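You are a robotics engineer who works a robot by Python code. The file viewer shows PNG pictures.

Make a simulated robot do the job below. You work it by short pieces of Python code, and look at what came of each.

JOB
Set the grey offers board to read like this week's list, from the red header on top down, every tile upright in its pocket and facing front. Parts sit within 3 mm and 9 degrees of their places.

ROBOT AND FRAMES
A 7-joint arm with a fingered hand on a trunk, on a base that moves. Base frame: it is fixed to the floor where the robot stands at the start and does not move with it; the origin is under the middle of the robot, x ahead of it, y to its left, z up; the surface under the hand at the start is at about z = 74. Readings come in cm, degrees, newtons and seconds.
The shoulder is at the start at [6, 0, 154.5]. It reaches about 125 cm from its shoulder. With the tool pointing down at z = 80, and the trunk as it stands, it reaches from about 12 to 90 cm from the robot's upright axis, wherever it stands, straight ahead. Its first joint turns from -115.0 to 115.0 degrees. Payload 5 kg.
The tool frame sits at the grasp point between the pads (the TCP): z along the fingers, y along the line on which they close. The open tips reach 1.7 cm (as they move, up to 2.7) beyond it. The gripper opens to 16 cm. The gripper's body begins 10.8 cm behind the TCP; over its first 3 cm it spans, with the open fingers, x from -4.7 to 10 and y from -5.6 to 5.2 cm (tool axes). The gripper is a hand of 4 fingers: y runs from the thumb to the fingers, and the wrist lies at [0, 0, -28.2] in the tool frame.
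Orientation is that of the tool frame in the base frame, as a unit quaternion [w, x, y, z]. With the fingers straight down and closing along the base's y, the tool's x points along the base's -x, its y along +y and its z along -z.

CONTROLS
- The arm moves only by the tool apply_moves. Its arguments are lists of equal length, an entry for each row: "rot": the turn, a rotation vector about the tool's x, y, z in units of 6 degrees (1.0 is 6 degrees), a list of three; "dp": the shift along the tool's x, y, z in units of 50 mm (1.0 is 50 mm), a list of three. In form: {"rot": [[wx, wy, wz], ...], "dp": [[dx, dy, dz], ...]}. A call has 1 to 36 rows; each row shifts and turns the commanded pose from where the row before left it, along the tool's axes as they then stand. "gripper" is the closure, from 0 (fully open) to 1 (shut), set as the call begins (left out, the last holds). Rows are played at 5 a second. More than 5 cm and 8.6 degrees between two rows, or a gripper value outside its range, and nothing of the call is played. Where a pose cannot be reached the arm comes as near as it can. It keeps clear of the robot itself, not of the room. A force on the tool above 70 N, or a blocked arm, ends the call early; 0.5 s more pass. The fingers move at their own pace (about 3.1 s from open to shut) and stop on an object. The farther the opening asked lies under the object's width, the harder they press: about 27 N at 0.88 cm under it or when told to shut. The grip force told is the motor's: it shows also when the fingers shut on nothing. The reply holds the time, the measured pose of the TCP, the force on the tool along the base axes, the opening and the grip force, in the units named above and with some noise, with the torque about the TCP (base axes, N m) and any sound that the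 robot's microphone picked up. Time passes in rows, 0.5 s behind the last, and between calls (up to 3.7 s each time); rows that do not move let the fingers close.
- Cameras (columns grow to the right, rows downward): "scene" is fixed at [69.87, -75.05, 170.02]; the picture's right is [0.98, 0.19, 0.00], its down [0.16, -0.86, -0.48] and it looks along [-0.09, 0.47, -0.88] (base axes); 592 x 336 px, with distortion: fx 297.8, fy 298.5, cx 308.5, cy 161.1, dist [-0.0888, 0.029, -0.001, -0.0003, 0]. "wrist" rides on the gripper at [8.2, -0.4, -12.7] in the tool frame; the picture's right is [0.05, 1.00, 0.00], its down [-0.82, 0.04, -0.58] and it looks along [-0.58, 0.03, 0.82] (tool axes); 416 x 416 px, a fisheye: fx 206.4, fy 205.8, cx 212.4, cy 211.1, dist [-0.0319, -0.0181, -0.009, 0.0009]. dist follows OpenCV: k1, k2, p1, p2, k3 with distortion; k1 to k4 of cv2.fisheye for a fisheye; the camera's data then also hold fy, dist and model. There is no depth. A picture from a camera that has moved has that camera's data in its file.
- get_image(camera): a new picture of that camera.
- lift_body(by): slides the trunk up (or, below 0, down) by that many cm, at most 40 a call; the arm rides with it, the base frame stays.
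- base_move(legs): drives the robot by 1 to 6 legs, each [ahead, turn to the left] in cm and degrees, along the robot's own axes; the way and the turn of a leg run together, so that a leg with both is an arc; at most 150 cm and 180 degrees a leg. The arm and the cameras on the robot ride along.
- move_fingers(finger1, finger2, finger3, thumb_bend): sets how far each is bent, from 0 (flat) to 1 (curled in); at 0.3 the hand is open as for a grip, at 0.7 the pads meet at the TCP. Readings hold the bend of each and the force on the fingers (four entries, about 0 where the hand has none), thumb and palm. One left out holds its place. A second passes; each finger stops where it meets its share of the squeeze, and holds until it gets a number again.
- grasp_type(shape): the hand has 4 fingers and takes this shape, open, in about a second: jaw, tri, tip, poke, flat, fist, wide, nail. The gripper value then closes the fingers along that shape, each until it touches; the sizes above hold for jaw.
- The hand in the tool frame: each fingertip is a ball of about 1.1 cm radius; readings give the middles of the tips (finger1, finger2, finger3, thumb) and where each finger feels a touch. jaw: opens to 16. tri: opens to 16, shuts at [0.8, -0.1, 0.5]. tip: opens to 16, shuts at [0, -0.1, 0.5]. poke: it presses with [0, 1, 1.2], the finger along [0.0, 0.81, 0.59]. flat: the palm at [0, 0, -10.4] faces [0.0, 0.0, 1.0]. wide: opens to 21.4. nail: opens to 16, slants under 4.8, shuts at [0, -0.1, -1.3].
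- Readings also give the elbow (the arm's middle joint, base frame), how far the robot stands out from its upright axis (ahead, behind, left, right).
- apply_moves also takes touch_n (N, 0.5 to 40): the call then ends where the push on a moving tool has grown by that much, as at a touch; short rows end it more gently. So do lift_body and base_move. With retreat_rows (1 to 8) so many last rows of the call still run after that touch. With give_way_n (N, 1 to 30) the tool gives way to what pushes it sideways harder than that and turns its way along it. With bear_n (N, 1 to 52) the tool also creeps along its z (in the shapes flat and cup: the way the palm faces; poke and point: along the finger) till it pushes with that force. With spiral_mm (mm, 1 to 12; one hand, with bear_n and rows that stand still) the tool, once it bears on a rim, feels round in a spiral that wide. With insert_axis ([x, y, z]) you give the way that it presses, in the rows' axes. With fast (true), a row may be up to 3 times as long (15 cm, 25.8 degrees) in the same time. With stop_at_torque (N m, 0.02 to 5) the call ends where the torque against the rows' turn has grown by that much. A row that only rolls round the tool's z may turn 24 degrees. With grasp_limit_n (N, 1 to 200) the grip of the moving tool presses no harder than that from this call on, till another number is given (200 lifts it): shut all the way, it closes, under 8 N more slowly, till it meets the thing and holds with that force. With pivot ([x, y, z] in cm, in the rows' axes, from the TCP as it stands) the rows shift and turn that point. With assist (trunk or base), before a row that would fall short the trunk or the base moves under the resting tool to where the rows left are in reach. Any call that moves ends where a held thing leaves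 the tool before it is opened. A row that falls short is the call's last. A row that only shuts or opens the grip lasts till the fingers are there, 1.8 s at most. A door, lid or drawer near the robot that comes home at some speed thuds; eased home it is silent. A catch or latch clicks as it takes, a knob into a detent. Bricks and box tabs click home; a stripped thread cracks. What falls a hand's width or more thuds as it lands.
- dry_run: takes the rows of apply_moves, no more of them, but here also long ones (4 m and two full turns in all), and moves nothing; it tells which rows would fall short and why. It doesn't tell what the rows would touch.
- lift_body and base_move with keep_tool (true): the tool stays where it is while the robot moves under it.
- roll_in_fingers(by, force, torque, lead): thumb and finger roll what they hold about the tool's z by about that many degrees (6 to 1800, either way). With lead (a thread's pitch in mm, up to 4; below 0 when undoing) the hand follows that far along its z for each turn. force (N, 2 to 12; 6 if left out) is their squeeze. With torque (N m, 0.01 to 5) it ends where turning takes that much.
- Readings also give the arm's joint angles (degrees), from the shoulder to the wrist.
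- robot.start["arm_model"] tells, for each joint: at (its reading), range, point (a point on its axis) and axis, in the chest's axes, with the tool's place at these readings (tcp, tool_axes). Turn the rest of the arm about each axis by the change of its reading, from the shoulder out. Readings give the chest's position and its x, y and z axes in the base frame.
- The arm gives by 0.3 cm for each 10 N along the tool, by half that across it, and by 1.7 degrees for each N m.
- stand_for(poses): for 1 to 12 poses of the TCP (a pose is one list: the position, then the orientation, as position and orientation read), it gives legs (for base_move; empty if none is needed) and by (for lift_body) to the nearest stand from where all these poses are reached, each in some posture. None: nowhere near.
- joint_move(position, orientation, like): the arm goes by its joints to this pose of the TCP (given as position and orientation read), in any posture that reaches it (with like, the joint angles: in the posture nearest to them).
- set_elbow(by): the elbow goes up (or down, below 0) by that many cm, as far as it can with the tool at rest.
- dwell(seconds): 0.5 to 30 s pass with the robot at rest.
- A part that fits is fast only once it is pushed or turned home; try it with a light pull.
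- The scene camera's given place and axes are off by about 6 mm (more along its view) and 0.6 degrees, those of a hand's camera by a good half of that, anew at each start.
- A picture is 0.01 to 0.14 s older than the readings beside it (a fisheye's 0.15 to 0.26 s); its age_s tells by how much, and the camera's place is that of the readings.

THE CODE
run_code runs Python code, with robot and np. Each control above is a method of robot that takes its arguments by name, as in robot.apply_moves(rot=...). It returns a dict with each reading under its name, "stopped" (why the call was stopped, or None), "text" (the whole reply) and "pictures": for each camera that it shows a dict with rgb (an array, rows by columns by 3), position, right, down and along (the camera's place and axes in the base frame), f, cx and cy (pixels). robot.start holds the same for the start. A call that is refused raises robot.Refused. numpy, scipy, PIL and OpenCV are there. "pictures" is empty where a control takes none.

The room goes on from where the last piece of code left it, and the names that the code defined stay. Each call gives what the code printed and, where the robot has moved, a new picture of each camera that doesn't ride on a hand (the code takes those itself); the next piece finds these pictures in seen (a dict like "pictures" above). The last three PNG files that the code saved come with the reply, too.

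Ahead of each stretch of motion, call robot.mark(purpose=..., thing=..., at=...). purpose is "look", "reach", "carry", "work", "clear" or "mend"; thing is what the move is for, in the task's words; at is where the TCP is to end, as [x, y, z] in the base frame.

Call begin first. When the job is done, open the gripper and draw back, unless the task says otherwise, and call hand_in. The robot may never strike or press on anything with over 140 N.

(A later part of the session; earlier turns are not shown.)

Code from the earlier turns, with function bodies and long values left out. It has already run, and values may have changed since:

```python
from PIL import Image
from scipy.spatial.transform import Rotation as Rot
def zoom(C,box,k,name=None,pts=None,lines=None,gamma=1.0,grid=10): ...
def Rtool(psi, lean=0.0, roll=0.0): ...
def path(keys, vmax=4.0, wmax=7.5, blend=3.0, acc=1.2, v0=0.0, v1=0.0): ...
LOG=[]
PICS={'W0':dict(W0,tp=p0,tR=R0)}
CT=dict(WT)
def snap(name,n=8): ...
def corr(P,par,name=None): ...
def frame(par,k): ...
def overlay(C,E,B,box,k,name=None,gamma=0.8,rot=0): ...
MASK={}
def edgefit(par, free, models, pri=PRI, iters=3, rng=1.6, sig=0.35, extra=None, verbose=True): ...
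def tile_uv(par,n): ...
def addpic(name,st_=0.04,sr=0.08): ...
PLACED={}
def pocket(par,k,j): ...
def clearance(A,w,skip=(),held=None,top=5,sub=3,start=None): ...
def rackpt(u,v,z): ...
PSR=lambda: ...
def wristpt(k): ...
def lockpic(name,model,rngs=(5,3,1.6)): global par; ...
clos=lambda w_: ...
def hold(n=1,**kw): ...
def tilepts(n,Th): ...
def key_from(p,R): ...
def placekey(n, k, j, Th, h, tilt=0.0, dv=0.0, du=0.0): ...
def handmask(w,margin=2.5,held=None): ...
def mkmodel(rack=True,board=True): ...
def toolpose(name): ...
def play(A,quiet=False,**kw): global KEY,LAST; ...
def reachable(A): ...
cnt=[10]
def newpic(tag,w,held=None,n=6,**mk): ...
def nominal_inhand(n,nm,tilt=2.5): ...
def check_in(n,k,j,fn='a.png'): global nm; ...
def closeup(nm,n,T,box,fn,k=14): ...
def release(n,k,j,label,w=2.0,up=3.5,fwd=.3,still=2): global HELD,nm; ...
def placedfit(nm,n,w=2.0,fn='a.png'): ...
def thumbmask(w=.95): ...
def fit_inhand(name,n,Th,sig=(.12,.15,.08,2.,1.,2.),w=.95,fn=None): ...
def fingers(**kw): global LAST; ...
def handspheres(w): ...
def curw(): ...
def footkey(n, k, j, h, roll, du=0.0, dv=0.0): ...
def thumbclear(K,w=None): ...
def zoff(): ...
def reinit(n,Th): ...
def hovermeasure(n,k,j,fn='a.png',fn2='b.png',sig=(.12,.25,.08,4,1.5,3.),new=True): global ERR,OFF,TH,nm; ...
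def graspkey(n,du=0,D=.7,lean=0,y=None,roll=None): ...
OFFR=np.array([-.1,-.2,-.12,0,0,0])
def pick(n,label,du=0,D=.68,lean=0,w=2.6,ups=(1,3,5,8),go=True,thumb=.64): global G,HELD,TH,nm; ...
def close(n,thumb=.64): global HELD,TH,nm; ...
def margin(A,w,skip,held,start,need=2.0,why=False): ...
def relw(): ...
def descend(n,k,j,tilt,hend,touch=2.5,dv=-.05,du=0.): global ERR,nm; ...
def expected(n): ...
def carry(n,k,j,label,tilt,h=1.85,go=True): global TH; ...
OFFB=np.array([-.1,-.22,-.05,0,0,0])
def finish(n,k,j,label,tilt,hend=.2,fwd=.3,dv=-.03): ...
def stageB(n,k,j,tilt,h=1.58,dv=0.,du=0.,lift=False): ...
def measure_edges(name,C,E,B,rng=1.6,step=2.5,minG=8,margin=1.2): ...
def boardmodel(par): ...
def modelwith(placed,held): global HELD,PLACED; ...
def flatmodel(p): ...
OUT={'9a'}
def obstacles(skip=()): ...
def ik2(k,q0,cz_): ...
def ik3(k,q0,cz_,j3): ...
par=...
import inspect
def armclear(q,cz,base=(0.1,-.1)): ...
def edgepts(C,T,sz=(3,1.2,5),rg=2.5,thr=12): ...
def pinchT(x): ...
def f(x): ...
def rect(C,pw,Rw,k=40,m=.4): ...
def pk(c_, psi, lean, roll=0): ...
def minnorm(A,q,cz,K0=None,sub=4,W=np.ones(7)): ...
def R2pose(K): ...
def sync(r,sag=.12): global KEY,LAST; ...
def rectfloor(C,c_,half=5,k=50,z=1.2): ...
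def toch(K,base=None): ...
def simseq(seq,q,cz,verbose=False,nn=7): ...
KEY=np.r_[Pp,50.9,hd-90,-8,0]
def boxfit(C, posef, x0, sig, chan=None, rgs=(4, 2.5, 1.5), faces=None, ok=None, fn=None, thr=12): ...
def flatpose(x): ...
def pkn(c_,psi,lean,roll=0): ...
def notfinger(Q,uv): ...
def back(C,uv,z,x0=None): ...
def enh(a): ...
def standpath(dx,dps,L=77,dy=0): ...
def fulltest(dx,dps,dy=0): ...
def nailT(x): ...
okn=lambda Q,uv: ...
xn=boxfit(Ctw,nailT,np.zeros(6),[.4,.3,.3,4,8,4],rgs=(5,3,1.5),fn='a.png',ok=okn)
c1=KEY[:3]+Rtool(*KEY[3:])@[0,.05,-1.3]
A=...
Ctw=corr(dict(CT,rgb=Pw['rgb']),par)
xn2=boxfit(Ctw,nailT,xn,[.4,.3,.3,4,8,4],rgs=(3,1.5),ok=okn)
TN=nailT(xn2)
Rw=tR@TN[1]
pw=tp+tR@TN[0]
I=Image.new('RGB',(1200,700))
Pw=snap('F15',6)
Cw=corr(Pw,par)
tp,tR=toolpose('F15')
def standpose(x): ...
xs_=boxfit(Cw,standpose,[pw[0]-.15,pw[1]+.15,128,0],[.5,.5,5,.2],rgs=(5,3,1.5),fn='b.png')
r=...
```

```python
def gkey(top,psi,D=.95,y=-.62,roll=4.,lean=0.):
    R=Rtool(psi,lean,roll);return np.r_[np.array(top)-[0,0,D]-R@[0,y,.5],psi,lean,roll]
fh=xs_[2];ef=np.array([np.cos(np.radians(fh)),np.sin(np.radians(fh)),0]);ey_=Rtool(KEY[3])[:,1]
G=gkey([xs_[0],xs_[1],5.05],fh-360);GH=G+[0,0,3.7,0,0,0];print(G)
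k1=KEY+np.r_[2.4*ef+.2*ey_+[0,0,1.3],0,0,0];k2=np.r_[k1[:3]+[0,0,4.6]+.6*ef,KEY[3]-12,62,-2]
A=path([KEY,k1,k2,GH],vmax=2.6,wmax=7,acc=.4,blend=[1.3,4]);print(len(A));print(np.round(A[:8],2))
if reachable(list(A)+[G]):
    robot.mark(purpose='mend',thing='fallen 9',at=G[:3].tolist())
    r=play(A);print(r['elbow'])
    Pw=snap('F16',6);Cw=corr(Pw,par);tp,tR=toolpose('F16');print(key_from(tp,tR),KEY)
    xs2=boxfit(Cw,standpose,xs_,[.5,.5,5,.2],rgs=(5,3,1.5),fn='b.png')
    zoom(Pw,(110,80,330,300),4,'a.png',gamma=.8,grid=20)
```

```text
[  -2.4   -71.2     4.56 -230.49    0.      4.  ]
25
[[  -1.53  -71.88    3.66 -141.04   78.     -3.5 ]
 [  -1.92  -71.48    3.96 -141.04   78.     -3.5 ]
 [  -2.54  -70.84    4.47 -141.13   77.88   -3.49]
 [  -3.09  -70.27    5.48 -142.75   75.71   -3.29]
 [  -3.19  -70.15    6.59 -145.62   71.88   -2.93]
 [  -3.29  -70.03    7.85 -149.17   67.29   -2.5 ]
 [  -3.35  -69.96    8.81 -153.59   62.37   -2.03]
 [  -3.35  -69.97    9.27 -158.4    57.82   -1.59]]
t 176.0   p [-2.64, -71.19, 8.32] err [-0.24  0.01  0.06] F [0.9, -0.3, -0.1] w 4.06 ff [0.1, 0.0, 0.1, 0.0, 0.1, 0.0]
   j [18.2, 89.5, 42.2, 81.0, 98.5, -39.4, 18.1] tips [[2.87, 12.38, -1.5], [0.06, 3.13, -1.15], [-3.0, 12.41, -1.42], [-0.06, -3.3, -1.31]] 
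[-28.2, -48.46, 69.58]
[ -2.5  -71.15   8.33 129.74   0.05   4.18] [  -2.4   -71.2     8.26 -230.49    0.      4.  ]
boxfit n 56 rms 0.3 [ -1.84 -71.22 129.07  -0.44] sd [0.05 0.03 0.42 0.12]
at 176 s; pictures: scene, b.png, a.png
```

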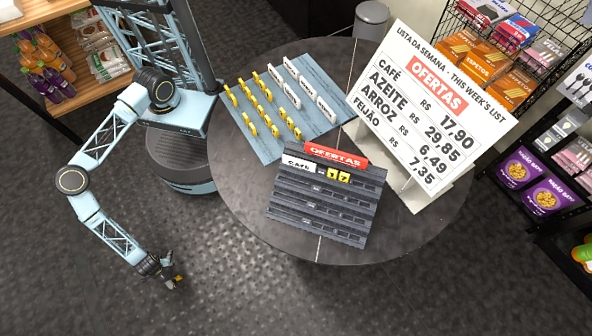

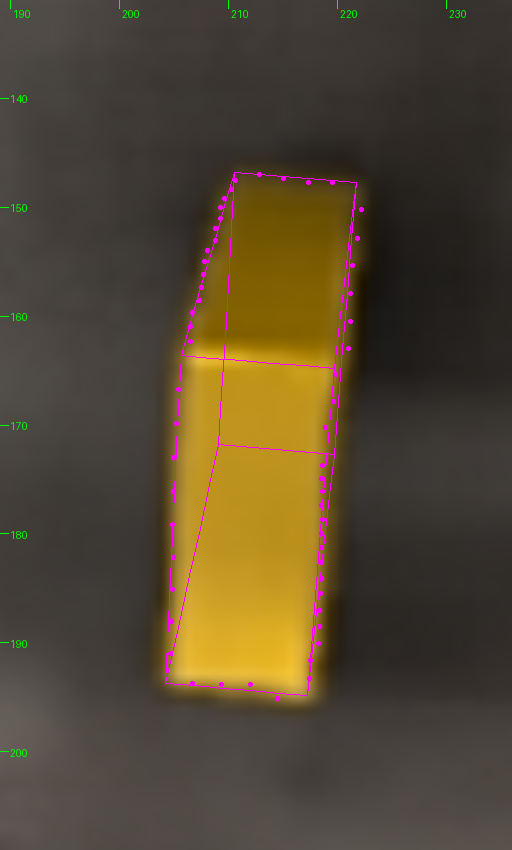

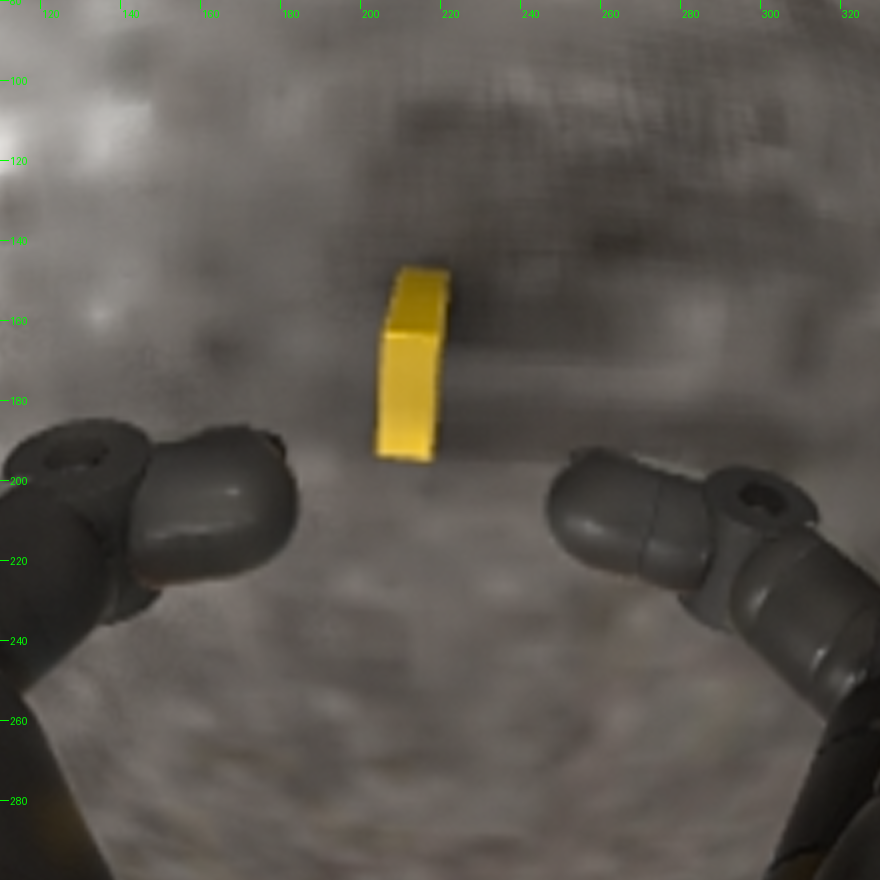

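```python
xs2=boxfit(Cw,standpose,[xs2[0],xs2[1],xs2[2],-.05],[.5,.5,5,.02],rgs=(2,1.5))
OFFF=KEY-key_from(*toolpose('F16'));OFFF[3]=(OFFF[3]+180)%360-180;OFFF[2]=.05;print(OFFF)
G=gkey([xs2[0],xs2[1],5.0],xs2[2]-360)+OFFF;print(G-KEY)
r=robot.grasp_type(shape='jaw');LAST=r;LOG.append(r)
ts=(1-np.cos(np.pi*np.arange(1,13)/12))/2
A=[KEY+(G-KEY)*np.r_[min(1,2.5*t),min(1,2.5*t),t,[min(1,2.5*t)]*3] for t in ts]
r=play(A,gripper=clos(3.5),grasp_limit_n=15)
Pw=snap('F17',6);Cw=corr(Pw,par);tp,tR=toolpose('F17')
xs3=boxfit(Cw,standpose,xs2,[.5,.5,5,.1],rgs=(5,3,1.5),fn='b.png')
print('top in tool',tR.T@(standpose(xs3)[0]-tp),'wanted',Rtool(*G[3:]).T@(np.r_[xs2[:2],5.]-(G-OFFF)[:3]))
zoom(Pw,(110,80,330,300),4,'a.png',gamma=.8,grid=20)
```

```text
boxfit n 55 rms 0.32 [ -1.96 -71.29 128.78  -0.05] sd [0.02 0.02 0.38 0.02]
[ 0.11 -0.04  0.05 -0.23 -0.05 -0.18]
[ 0.14  0.38 -3.7  -0.96 -0.05 -0.18]
t 182.0   p [-2.56, -70.84, 4.37] err [-0.3  -0.02 -0.19] F [-0.2, 0.0, -0.3] w 3.46 ff [0.1, 0.1, 0.1, 0.1, 0.0, 0.0]
   j [17.0, 92.8, 41.1, 77.9, 97.5, -38.0, 18.9] tips [[3.04, 2.79, 0.62], [0.02, 2.8, 0.73], [-2.97, 2.79, 0.64], [-0.05, -3.04, 0.41]] 
boxfit n 48 rms 0.42 [ -2.11 -71.41 126.89  -0.16] sd [0.05 0.03 0.48 0.08]
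top in tool [ 0.14 -0.61 -0.27] wanted [-0.   -0.68 -0.45]
at 182 s; pictures: scene, b.png, a.png
```

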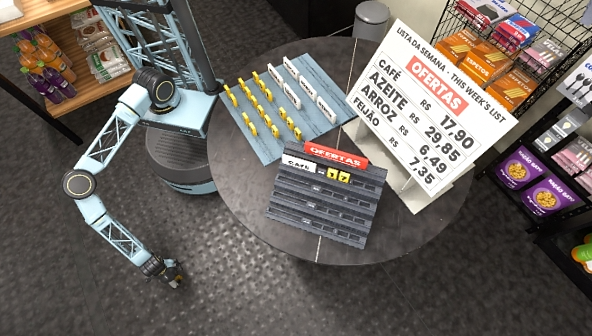

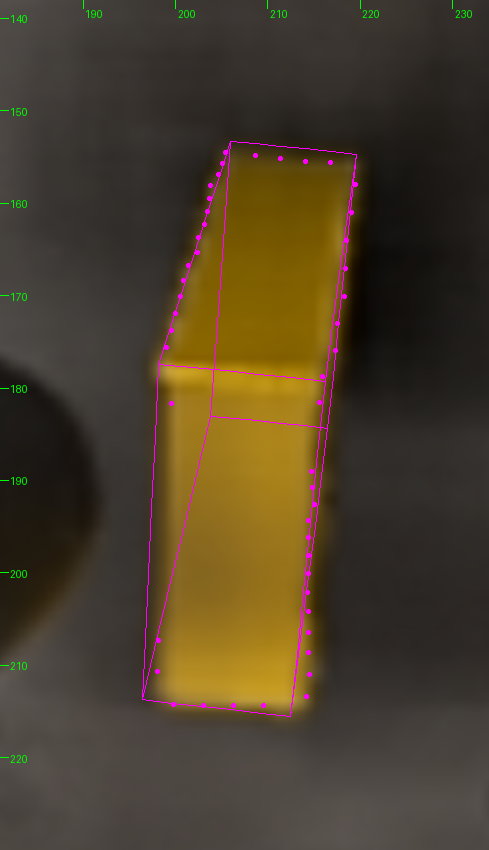

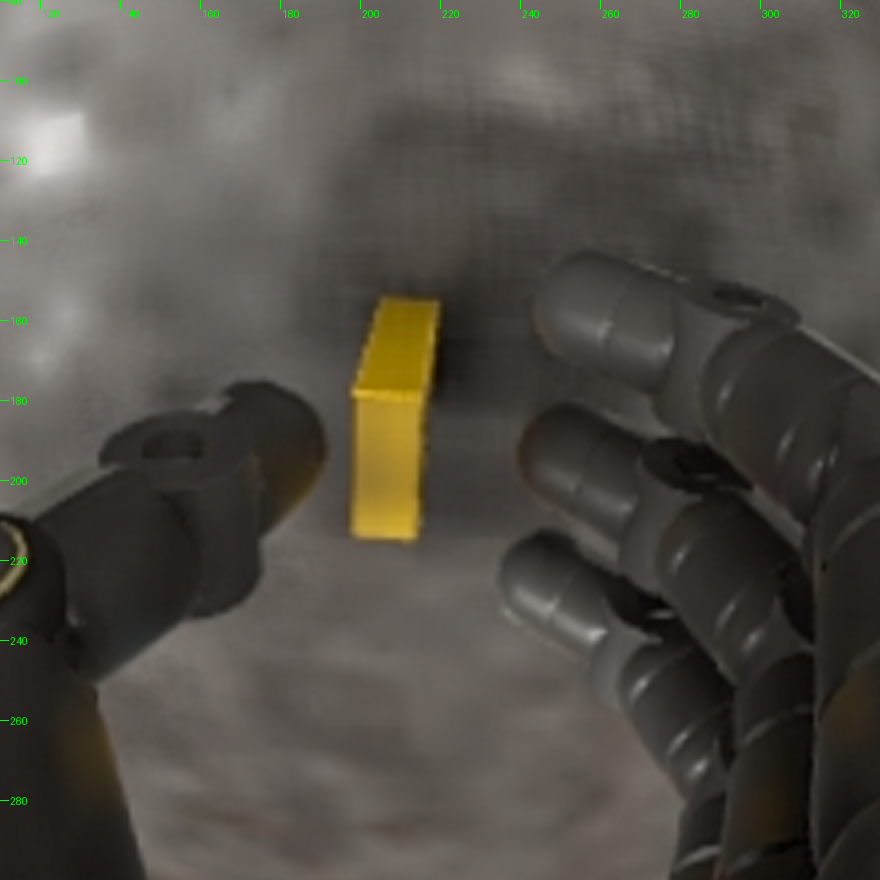

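```python
n='9a'
T0=(tR.T@(standpose(xs3)[0]-tp),tR.T@standpose(xs3)[1])
P_=dict(PICS['F17']);P_['rgb']=np.clip(P_['rgb']*1.5,0,255);PICS['tmp']=P_
T1=fit_inhand('tmp',n,T0,fn='a.png',w=curw(),sig=(.3,.3,.3,3,3,3))
tp2,tR2=toolpose('g31');u,v,wd,zt=tile_uv(par,n);Tg=(tR2.T@(rackpt(u,v,zt)-tp2),tR2.T@Rtool(PSR()));print('g31 nominal top',Tg[0])
T2=fit_inhand('g31',n,Tg,fn='b.png',w=(2.58,2.27,2.29),sig=(.3,.3,.3,3,3,3))
```

```text
inhand n 59 rms 0.3 top [ 0.17 -0.52 -0.23] bottom [ 0.   -0.28  4.77] rot [-2.72 -1.85  1.09] sd [0.04 0.01 0.07 0.32 0.28 0.48]
g31 nominal top [-0.2  -0.07 -0.23]
inhand n 58 rms 0.28 top [-0.46 -0.04  0.05] bottom [-0.36 -0.24  5.05] rot [2.26 1.12 0.77] sd [0.04 0.01 0.07 0.25 0.28 0.41]
at 182 s; pictures: a.png, b.png
```

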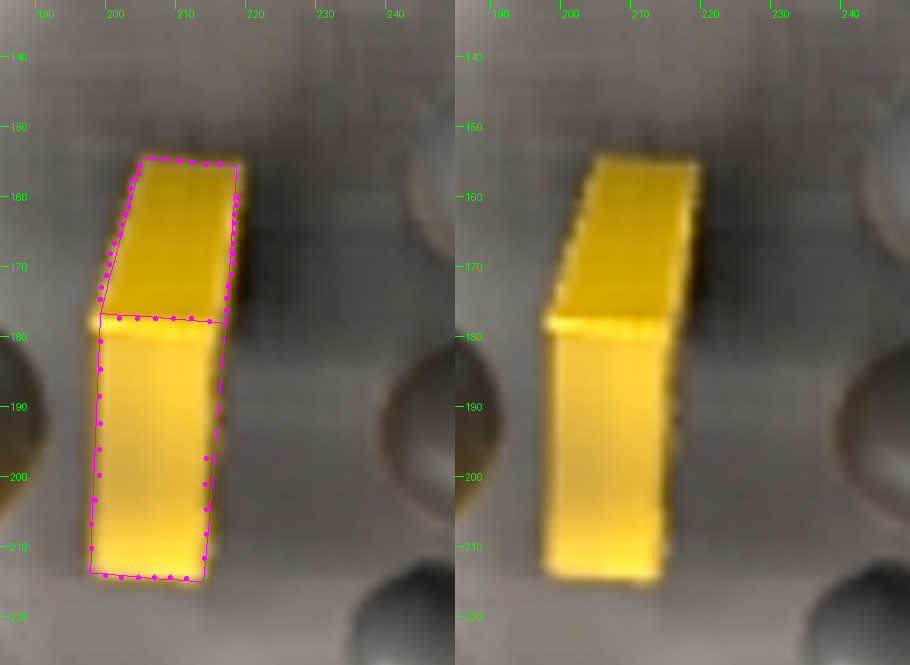

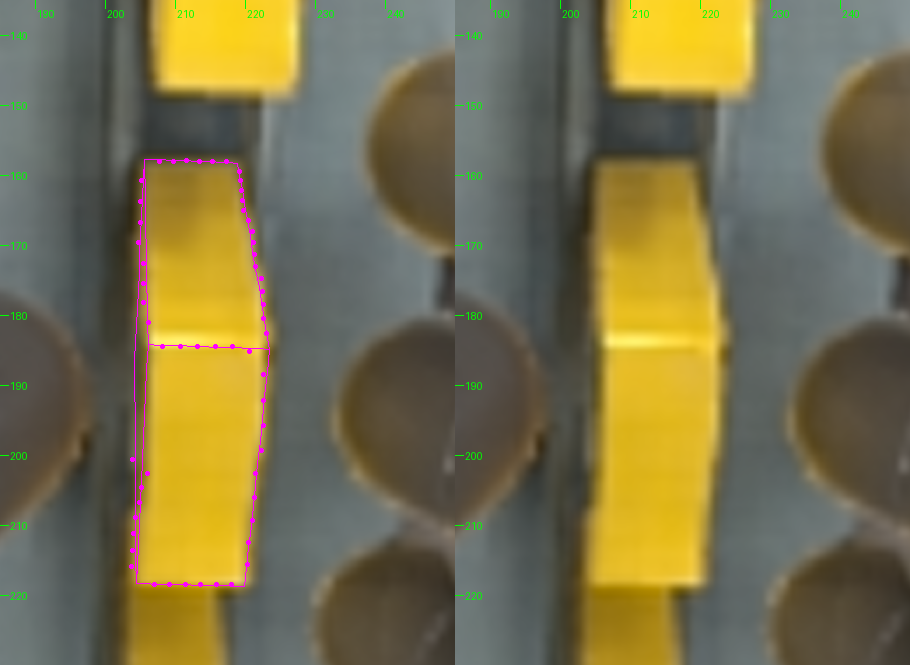

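```python
r=fingers(finger2=.79,thumb_bend=.652)
Pw=snap('F18',6);P_=dict(Pw);P_['rgb']=np.clip(P_['rgb']*1.5,0,255);PICS['tmp']=P_
TH=fit_inhand('tmp',n,reinit(n,T1),fn='a.png',w=curw(),sig=(.2,.2,.1,3,2,3));print(r['contact_force'])
```

```text
t 183.2 None p [-2.57, -70.83, 4.37] w 4.54 gf 2.5 ff [0.0, 2.9, 0.1, 0.0, 2.9, 0.1] bend [0.61, 0.73, 0.62, 0.65] 
   tips [[3.04, 2.79, 0.62], [-0.06, 0.67, -0.02], [-2.97, 2.79, 0.64], [-0.03, -2.43, 0.44]] [None, [0.04, -0.01, 0.18], None, [0.05, -1.45, -0.02]]
inhand n 42 rms 0.32 top [ 0.08 -0.68 -0.24] bottom [-0.11 -0.21  4.73] rot [-5.5  -1.98  4.86] sd [0.03 0.01 0.06 0.44 0.31 0.46]
[-0.4, 0.1, 0.4]
at 183 s; pictures: scene, a.png
```

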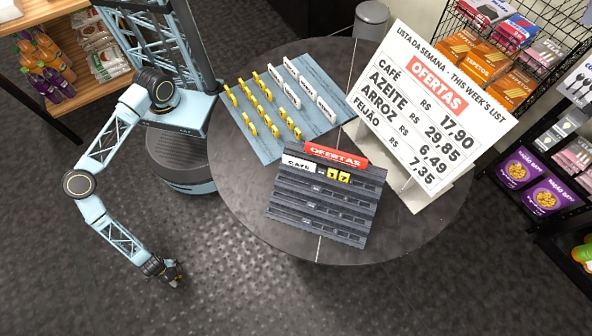

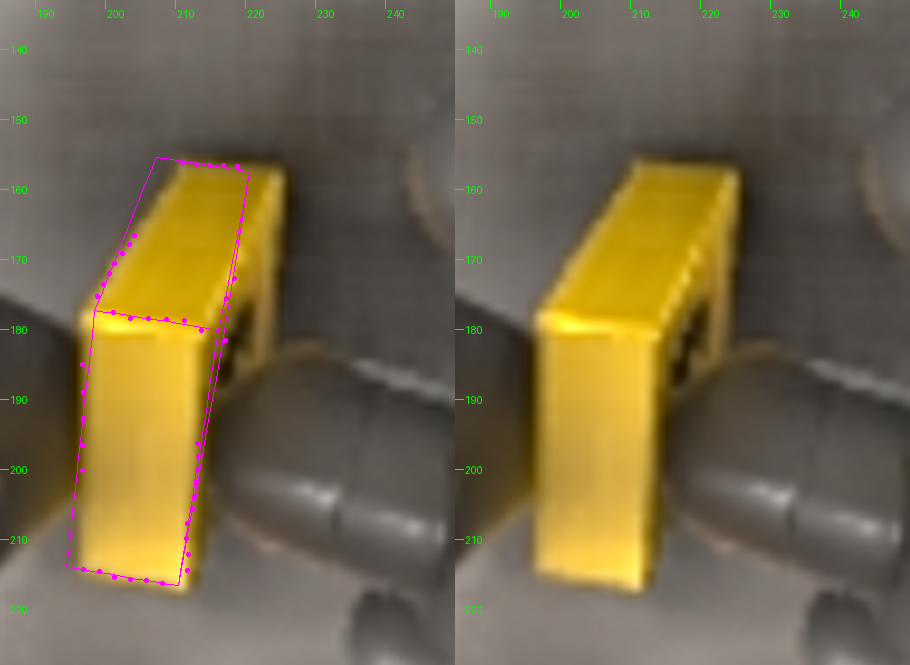

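```python
HELD='9a'
robot.mark(purpose='mend',thing='fallen 9',at=[float(KEY[0]),float(KEY[1]),79.3])
r=robot.lift_body(by=40);sync(r);print(r['finger forces'],r['bend'],r['fingertips'],r.get('touch'),[l for l in r['text'].split('\n') if 'reach' in l or 'stopp' in l])
Pw=snap('F19',6)
def tiltT(tilt,top): return np.array(top),Rot.from_euler('x',tilt,degrees=True).as_matrix()
TH=fit_inhand('F19',n,tiltT(-11,[.08,-.75,-.25]),fn='a.png',w=curw(),sig=(.2,.2,.1,3,2,3))
```

```text
t 188.9 None KEY [ -2.5  -70.82  44.6  128.8    0.18   3.95] base [-13.79, 5.51, -91.9] chest [-13.68, 5.59, 112.11] j [17.3, 93.0, 41.5, 78.0, 97.0, -38.3, 19.0] F [-0.1, 0.0, 0.0]
[0.0, 6.6, 0.1, 0.1, 6.7, 0.0] [0.61, 0.73, 0.62, 0.65] [[3.04, 2.79, 0.62], [-0.06, 0.67, -0.02], [-2.97, 2.79, 0.64], [-0.11, -2.33, 0.43]] [None, [0.05, -0.15, 0.1], None, [-0.06, -1.38, 0.28]] []
inhand n 49 rms 0.22 top [ 0.04 -0.75 -0.26] bottom [-0.11  0.56  4.57] rot [-15.21  -1.73  -0.42] sd [0.03 0.01 0.06 0.25 0.31 0.57]
at 189 s; pictures: scene, a.png
```

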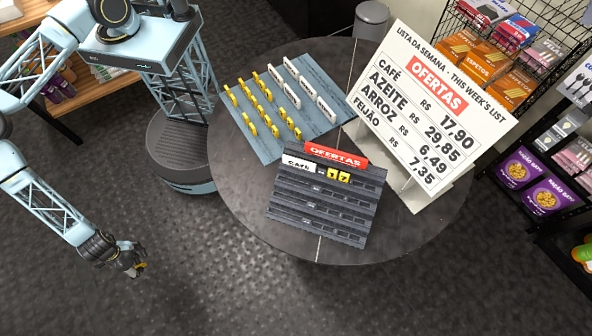

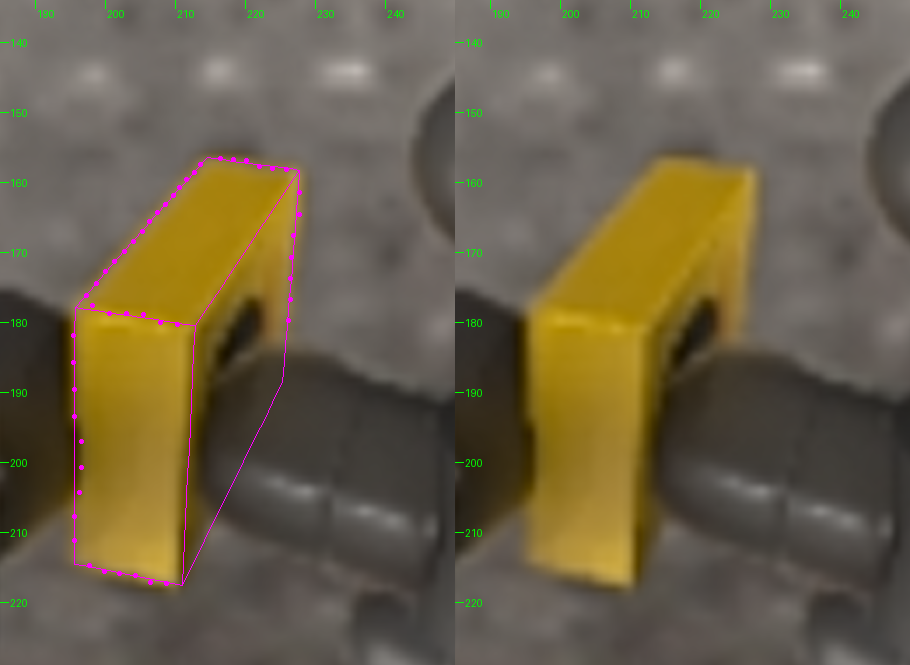

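```python
r=robot.lift_body(by=35);sync(r);print(r['finger forces'],r['bend'],r['fingertips'],r.get('touch'),[l for l in r['text'].split('\n') if 'reach' in l or 'stopp' in l])
Pw=snap('F20',6)
TH=fit_inhand('F20',n,TH,fn='a.png',w=curw(),sig=(.2,.2,.1,3,2,3))
def arcend(b_,L,T):
    h=np.radians(b_[2]+T/2);c_=L*np.sinc(T/360.);return np.array([b_[0]+c_*np.cos(h),b_[1]+c_*np.sin(h),b_[2]+T])
B0=np.array(LAST['robot x, y, heading']);B1=arcend(B0,22,90);print(B1)
def rebase(K,Bf,Bt):
    a_=np.radians(Bt[2]-Bf[2]);d=np.array(K[:2])-Bf[:2];return np.r_[Bt[:2]+[np.cos(a_)*d[0]-np.sin(a_)*d[1],np.sin(a_)*d[0]+np.cos(a_)*d[1]],K[2],K[3]+Bt[2]-Bf[2],K[4],K[5]]
KW=np.array([69,-40,99,-98,0,12.]);KC=rebase(KW,B1,B0);KC[3]=KEY[3]+((KC[3]-KEY[3]+180)%360-180);print(KEY,KC)
A=path([KEY,KC],vmax=4,wmax=7.5,acc=.8);print(len(A),reachable(A))
q0=np.array(LAST['joint angles']);Qs=minnorm([toch(K) for K in A],q0,147,K0=toch(KEY),sub=1);print(np.round(Qs[-1]))
sw=[rebase(KC,B0,arcend(B0,22*t,90*t)) for t in np.linspace(0,1,30)];sw=np.array(sw);sw[:,3]=np.unwrap(sw[:,3],period=360)
print(clearance(sw[1:],curw(),[n],tilepts(n,TH),start=sw[0],top=6))
```

```text
t 193.6 None KEY [ -2.54 -70.94  79.59 128.69   0.17   3.95] base [-13.79, 5.51, -91.9] chest [-13.64, 5.53, 147.35] j [17.1, 93.2, 41.4, 77.7, 97.2, -38.3, 18.8] F [-0.4, 0.2, -0.8]
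[0.0, 6.6, 0.0, 0.1, 6.7, 0.1] [0.61, 0.73, 0.62, 0.65] [[3.04, 2.79, 0.62], [-0.06, 0.67, -0.02], [-2.97, 2.79, 0.64], [-0.11, -2.33, 0.43]] [None, [0.0, -0.12, 0.15], None, [0.02, -1.27, 0.18]] []
inhand n 48 rms 0.23 top [-0.11 -0.8  -0.15] bottom [-0.1   0.56  4.67] rot [-15.74  -0.13  -1.84] sd [0.03 0.01 0.06 0.29 0.32 0.57]
[-0.26 -8.95 -1.9 ]
[ -2.54 -70.94  79.59 128.69   0.17   3.95] [-44.84 -63.75  99.   172.     0.    12.  ]
17 True
[ 63.  82.  56.  88. 115. -52. -74.]
[(7.42, 'tile', 'P1b', 29.0), (7.47, 'tile', 'P7b', 29.0), (8.41, 'tile', 'PCAFE', 29.0), (9.12, 'tile', 'PHDR', 29.0), (9.35, 'thumb', 'PHDR', 29.0), (9.44, 'tile', 'board4', 29.0)]
at 194 s; pictures: scene, a.png
```

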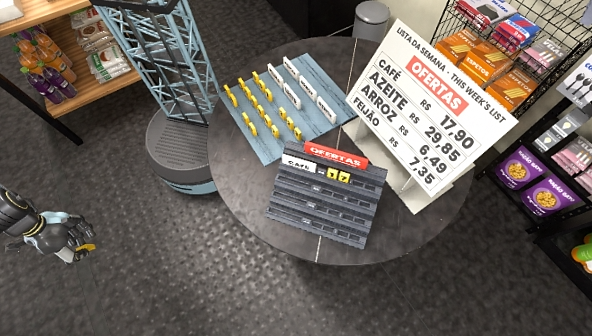

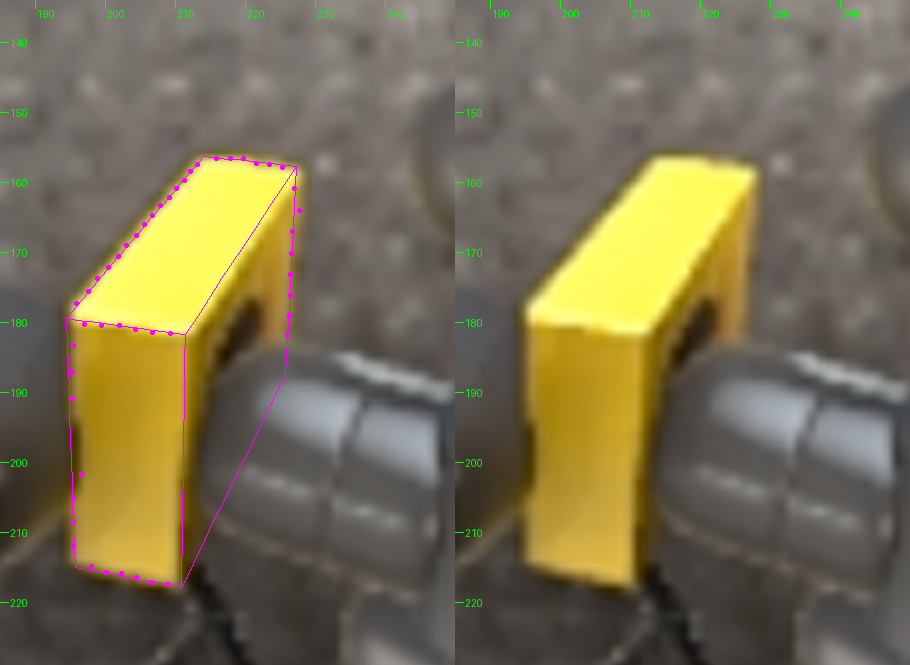

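```python
robot.mark(purpose='mend',thing='fallen 9',at=KW[:3].tolist())
r=play(A);print(r['elbow'],r['stands out'])
if not r['stopped'] and r['finger forces'][4]>2.5:
    r=robot.base_move(legs=[[22,90]]);sync(r);print(r['finger forces'],r['bend'],r['fingertips'],r.get('touch'),r['elbow'])
    Pw=snap('F21',6);zoom(Pw,(0,0,416,416),2,'b.png',gamma=.8,grid=20)
```

```text
t 197.5   p [-44.89, -63.38, 98.76] err [-0.05  0.37 -0.24] F [-0.3, 0.3, 0.3] w 4.47 ff [0.0, 6.6, 0.0, 0.1, 6.6, 0.0]
   j [63.8, 82.8, 55.8, 87.5, 114.5, -52.3, -73.4] tips [[3.04, 2.79, 0.62], [-0.06, 0.67, -0.02], [-2.97, 2.79, 0.64], [-0.11, -2.33, 0.43]] [None, [-0.04, -0.11, 0.01], None, [0.05, -1.34, 0.19]]
[-57.73, -24.07, 151.16] [80.4, 31.0, 35.0, 51.8]
t 201.9 None KEY [ 68.87 -40.25  98.96 -98.21  -0.19  12.3 ] base [-0.13, -8.78, -1.8] chest [-0.16, -8.95, 147.28] j [63.9, 82.9, 55.9, 87.4, 114.5, -52.5, -73.9] F [-0.2, -0.5, -0.3]
[0.0, 6.4, 0.1, 0.0, 6.4, 0.1] [0.61, 0.73, 0.62, 0.65] [[3.04, 2.79, 0.62], [-0.06, 0.67, -0.02], [-2.97, 2.79, 0.64], [-0.11, -2.33, 0.43]] [None, [-0.02, -0.1, 0.07], None, [0.01, -1.28, 0.19]] [29.34, -53.14, 151.03]
at 202 s; pictures: scene, b.png
```

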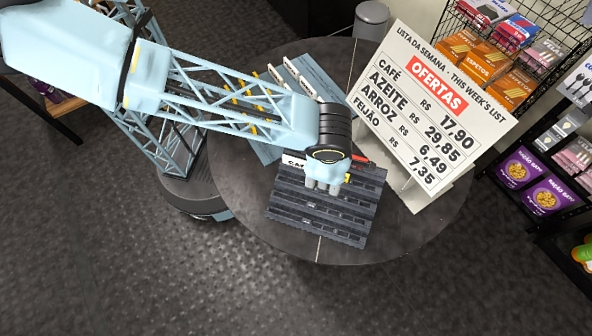

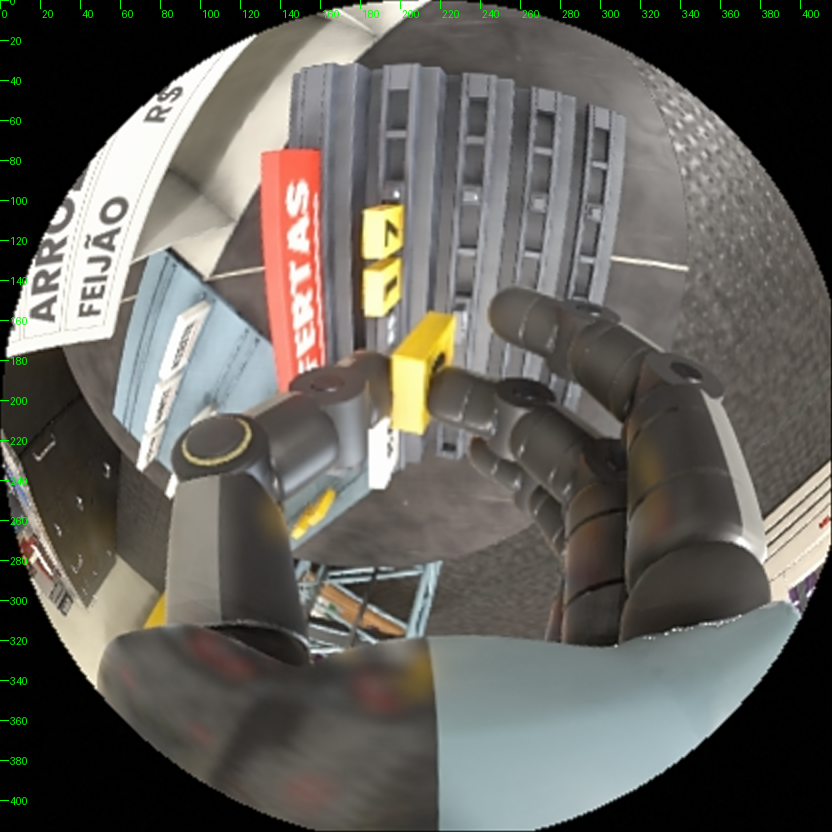

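```python
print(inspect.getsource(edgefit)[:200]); print(OFFR,OFFB,OUT,PLACED)
cnt[0]+=1;nm=f'h{cnt[0]}';snap(nm,8);MASK[nm]=handmask(curw(),held=(n,TH));addpic(nm);lockpic(nm,mkmodel(rack=False),(5,3,2.2,1.3))
C=corr(PICS[nm],par,nm);E,B=mkmodel(rack=False)(par)
OFF=KEY-key_from(*toolpose(nm));print('off',OFF)
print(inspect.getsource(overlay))
TH=fit_inhand(nm,n,TH,fn='a.png',w=curw(),sig=(.12,.2,.08,3,1.5,3))
for tilt in (-2,0,2,4):
    K=placekey(n,1,2,TH,.2,tilt);print(tilt,K,thumbclear(K))
```

```text
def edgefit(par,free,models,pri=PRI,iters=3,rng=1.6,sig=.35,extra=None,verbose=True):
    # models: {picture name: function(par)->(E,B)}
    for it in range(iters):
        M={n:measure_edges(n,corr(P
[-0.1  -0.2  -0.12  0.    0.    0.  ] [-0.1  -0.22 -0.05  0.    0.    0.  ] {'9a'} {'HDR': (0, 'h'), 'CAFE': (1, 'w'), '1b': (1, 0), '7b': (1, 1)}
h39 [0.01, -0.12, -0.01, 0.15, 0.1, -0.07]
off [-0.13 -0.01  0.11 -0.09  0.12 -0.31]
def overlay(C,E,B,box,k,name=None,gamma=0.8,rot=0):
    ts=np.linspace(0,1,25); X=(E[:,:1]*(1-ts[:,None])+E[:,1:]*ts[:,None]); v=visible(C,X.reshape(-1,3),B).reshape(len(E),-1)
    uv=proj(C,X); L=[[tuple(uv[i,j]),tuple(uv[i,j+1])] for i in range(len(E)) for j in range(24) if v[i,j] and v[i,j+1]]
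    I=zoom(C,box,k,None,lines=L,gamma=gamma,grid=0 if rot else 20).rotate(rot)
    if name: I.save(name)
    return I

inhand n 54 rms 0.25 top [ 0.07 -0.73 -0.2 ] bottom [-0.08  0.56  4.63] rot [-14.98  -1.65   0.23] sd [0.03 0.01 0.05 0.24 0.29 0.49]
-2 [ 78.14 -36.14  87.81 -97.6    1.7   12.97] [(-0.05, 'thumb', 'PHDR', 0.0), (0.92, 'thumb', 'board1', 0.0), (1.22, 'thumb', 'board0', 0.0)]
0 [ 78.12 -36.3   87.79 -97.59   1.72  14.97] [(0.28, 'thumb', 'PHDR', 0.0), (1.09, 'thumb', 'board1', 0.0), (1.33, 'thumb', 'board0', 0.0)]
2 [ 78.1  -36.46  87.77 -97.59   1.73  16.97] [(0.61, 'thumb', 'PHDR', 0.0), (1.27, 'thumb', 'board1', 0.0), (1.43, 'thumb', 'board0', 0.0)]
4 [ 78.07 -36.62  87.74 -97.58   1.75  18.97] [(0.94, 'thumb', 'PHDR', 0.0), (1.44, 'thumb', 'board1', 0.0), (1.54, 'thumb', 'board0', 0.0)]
at 202 s; pictures: a.png
```

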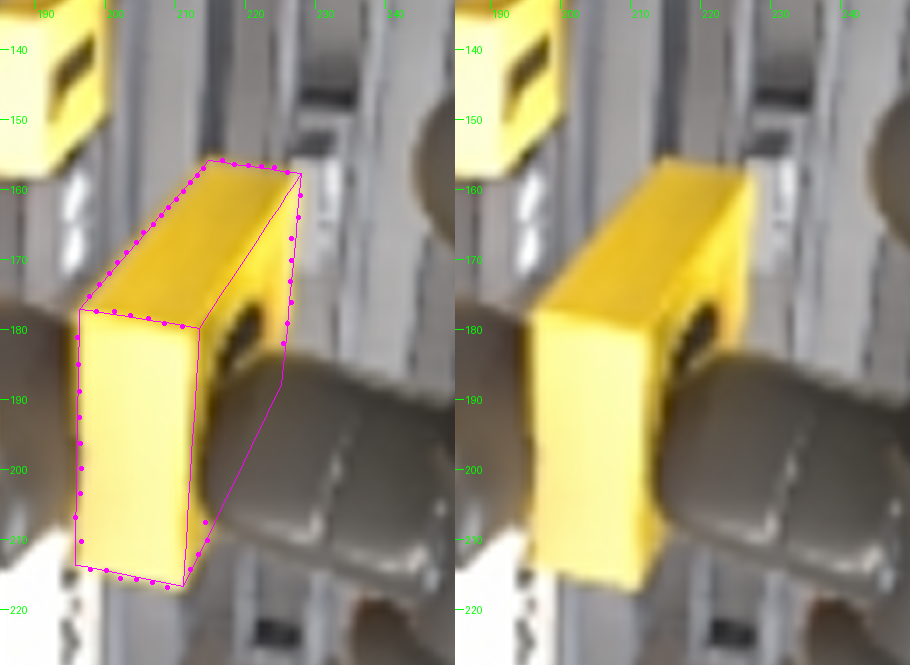

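```python
OFFB=np.r_[OFF[:2],-0.0,0,0,-.2]
HV=placekey(n,1,2,TH,1.85,2.)+OFFB
A=path([KEY,HV+[0,-.4,4,0,0,0],HV],vmax=3.2,acc=.7,blend=2.6);print(len(A),clearance(A,curw(),[n],tilepts(n,TH),top=4))
if reachable(list(A)+[HV-[0,0,2,0,0,0]]):
    robot.mark(purpose='carry',thing='9 of 17,90',at=(HV[:3]-[0,0,1.65]).tolist())
    r=play(A);hovermeasure(n,1,2)
```

```text
9 [(0.35, 'tile', 'board5', 9.0), (0.6, 'tile', 'board3', 9.0), (1.13, 'thumb', 'PHDR', 9.0), (1.23, 'tile', 'P7b', 5.7)]
t 204.1   p [77.92, -36.57, 89.09] err [-0.05 -0.09 -0.33] F [-1.1, 0.3, -0.8] w 4.44 ff [0.1, 6.3, 0.0, 0.1, 6.4, 0.0]
   j [54.1, 95.9, 58.2, 67.8, 116.3, -52.8, -82.1] tips [[3.04, 2.79, 0.62], [-0.06, 0.67, -0.02], [-2.97, 2.79, 0.64], [-0.11, -2.33, 0.43]] [None, [0.05, -0.13, 0.12], None, [0.06, -1.38, 0.23]]
h40 [-0.07, 0.15, -0.03, -0.15, 0.03, 0.06]
inhand n 52 rms 0.24 top [ 0.12 -0.72 -0.27] bottom [-0.04  0.55  4.56] rot [-14.75  -1.85   0.02] sd [0.03 0.01 0.06 0.25 0.29 0.54]
>> bottom - pocket [-0.06  0.09  1.86] yaw lean tilt [ 0.47 -0.11  2.32]
   off [-0.05 -0.12  0.06 -0.24 -0.05 -0.3 ]
at 204 s; pictures: scene, a.png, b.png
```

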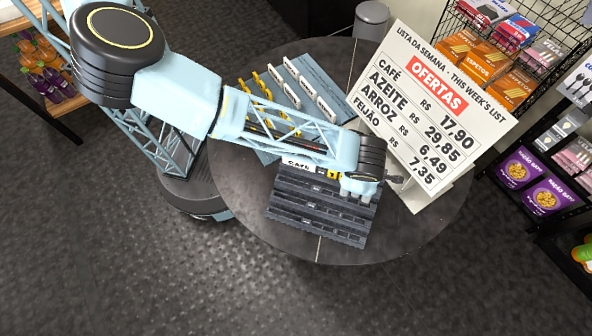

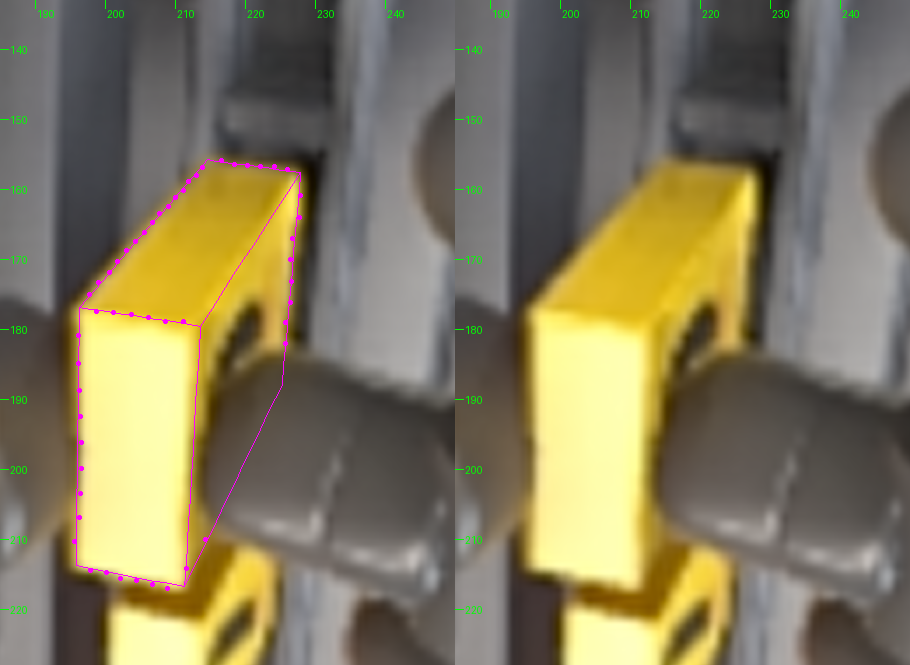

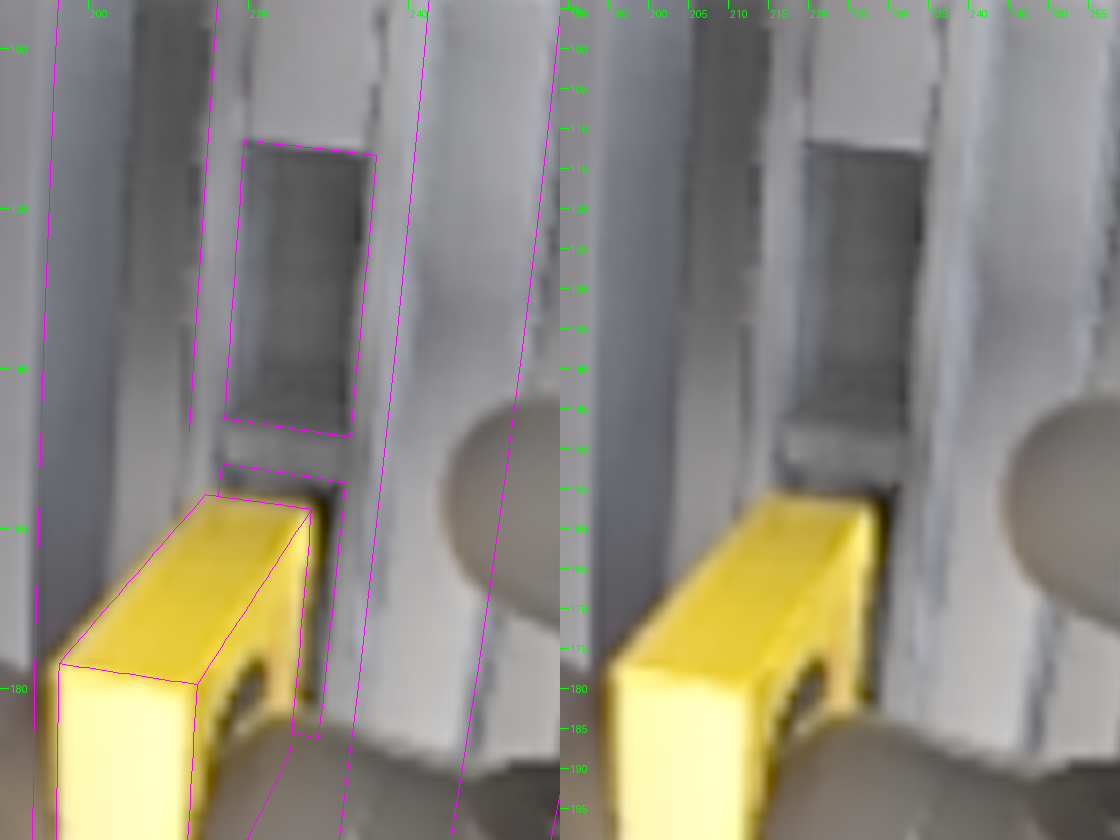

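```python
def letgo(n,label,up=3.5,fwd=.3):
    global LAST
    o,Rb=frame(par,'b');K2=KEY+np.r_[Rb@[0,-fwd,up],0,0,0]
    robot.mark(purpose='clear',thing=label,at=K2[:3].tolist())
    if len(n)<3:
        c_=min(x[0] for x in thumbclear(KEY-zoff()) if x[1]=='thumb') if any(x[1]=='thumb' for x in thumbclear(KEY-zoff())) else 1.
        db=float(np.clip((c_-.15)/18,.006,.02));r=fingers(finger2=.635,thumb_bend=LAST['bend'][3]-db)
    else: r=hold(1,gripper=clos(relw()))
    ok=max(r['finger forces'][:5])<.6 and r['fingertips'][1][1]>1.7
    return ok,K2
def drawup(n,k,j,K2):
    global HELD,nm
    A=list(path([KEY,K2],vmax=2,acc=.6));print('draw-up clearance',clearance(A,curw(),[n],top=2))
    r=play(A,quiet=True);PLACED[n]=(k,j);HELD=None;OUT.discard(n)
    nm=newpic('r',curw(),rack=False);placedfit(nm,n);return r
def seat(n,k,j,tilt,hend=.2,dv=-.03):
    if abs(ERR[0])>.09 or abs(ERR[1]-dv)>.09 or abs(ERR[5]-tilt)>2.5 or abs(ERR[3])>(2.2 if len(n)<3 else .6) or abs(ERR[4])>1.5:
        stageB(n,k,j,tilt,dv=dv)
    if abs(ERR[0])>.16 or abs(ERR[1]-dv)>.16 or abs(ERR[5]-tilt)>3: print('not aligned');return False
    r,ok=descend(n,k,j,tilt,hend);print('in' if ok else 'NOT in');return ok
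ok=seat(n,1,2,2.)
```

```text
stage B step [ 0.03 -0.1  -0.1  -0.44  0.12 -0.33]
t 205.4   p [77.98, -36.61, 89.03] err [-0.02 -0.03 -0.29] F [-0.6, -0.6, 0.0] w 4.44 ff [0.1, 6.4, 0.0, 0.0, 6.5, 0.0]
   j [54.1, 95.7, 57.9, 68.2, 115.9, -52.2, -81.1] tips [[3.04, 2.79, 0.62], [-0.06, 0.67, -0.02], [-2.97, 2.79, 0.64], [-0.11, -2.33, 0.43]] [None, [0.08, -0.11, 0.07], None, [-0.05, -1.34, 0.11]]
h41 [-0.03, -0.04, 0.13, -0.06, 0.06, -0.2]
inhand n 52 rms 0.23 top [ 0.14 -0.71 -0.31] bottom [-0.03  0.54  4.52] rot [-14.56  -2.     0.29] sd [0.03 0.01 0.05 0.24 0.29 0.51]
>> bottom - pocket [ 0.05 -0.05  1.69] yaw lean tilt [-0.34 -0.24  1.96]
   off [-0.1  -0.11  0.16 -0.15 -0.01 -0.07]
first step [-0.07  0.01 -0.2   0.4   0.25  0.04] end clearance [(0.52, 'thumb', 'PHDR', 0.0), (1.2, 'thumb', 'board1', 0.0), (1.32, 'thumb', 'board0', 0.0)]
t 207.1   p [77.91, -36.6, 87.61] err [-0.02 -0.05 -0.24] F [-0.6, 0.0, 0.1] w 4.43 ff [0.1, 6.0, 0.0, 0.0, 6.4, 0.0]
   j [53.8, 96.9, 57.6, 67.0, 115.6, -51.8, -81.7] tips [[3.04, 2.79, 0.62], [-0.06, 0.67, -0.02], [-2.97, 2.79, 0.64], [-0.11, -2.33, 0.43]] [None, [-0.03, -0.17, 0.05], None, [0.02, -1.31, 0.18]]
i42 [-0.23, -0.02, -0.03, -0.23, 0.13, -0.01]
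>> foot - pocket [-0.07 -0.03  0.32] yaw lean tilt [-0.3   0.04  2.14]
   top face shift px [0.28 0.11]
in
at 207 s; pictures: scene, a.png, b.png
```

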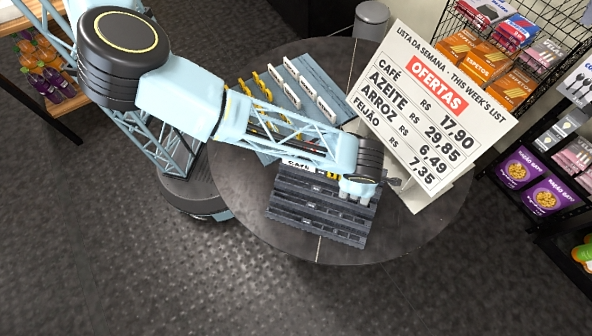

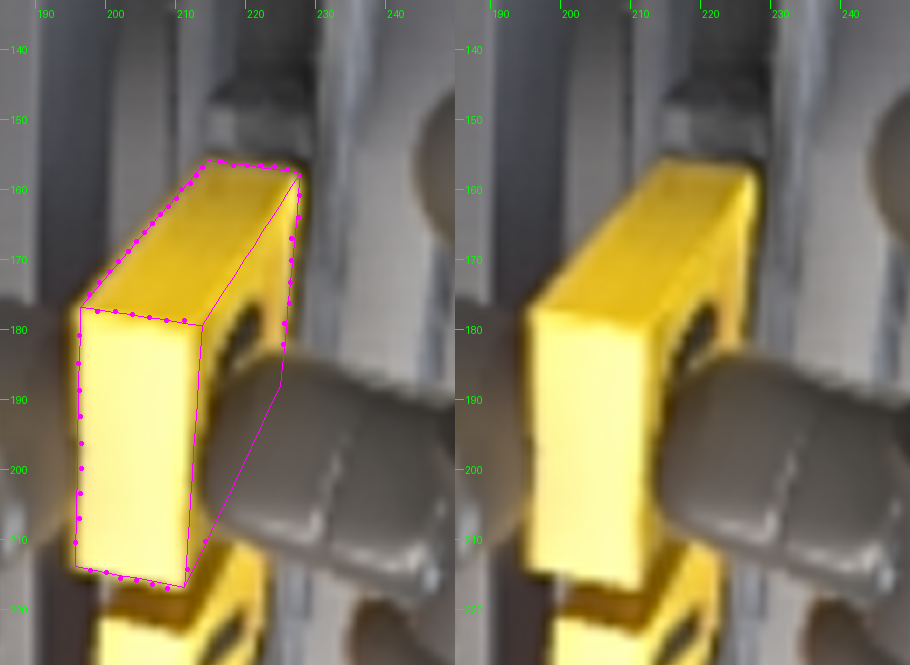

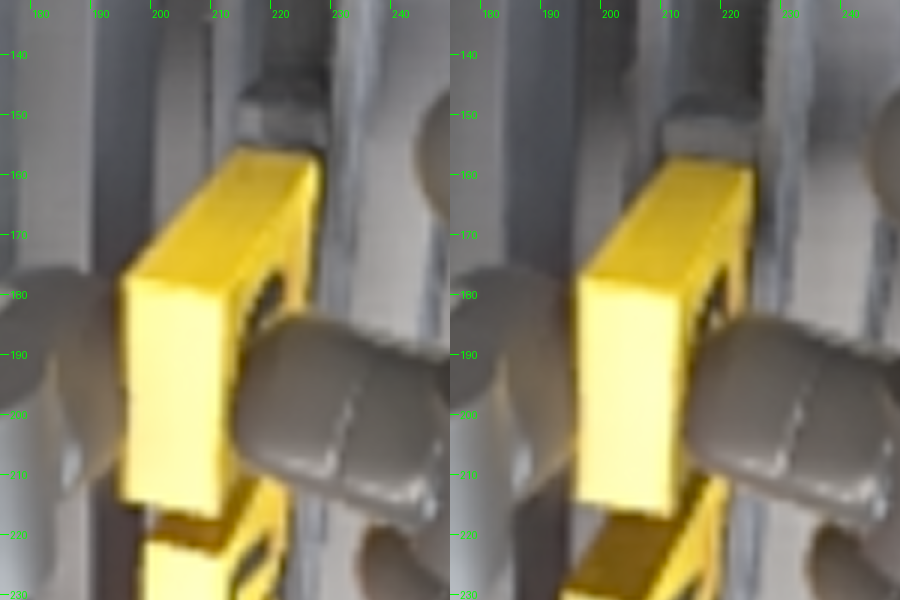

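```python
ok,K2=letgo(n,'9 of 17,90');print(ok)
if ok: r=drawup(n,1,2,K2)
```

```text
t 208.4 None p [77.91, -36.62, 87.62] w 4.81 gf 0.1 ff [0.1, 0.0, 0.0, 0.1, 0.0, 0.1] bend [0.61, 0.66, 0.62, 0.63] 
   tips [[3.04, 2.79, 0.62], [0.03, 2.14, 0.45], [-2.97, 2.79, 0.64], [0.0, -2.76, 0.42]] 
True
draw-up clearance [(0.47, 'thumb', 'PHDR', 0.0), (1.13, 'thumb', 'board1', 0.0)]
t 209.7   p [77.9, -36.95, 91.24] err [ 0.01 -0.1  -0.11] F [0.6, 0.0, -0.5] w 4.81 ff [0.0, 0.0, 0.0, 0.0, 0.1, 0.1]
r43 [-0.11, -0.03, 0.28, -0.14, -0.01, -0.15]
at 210 s; pictures: scene, a.png
```

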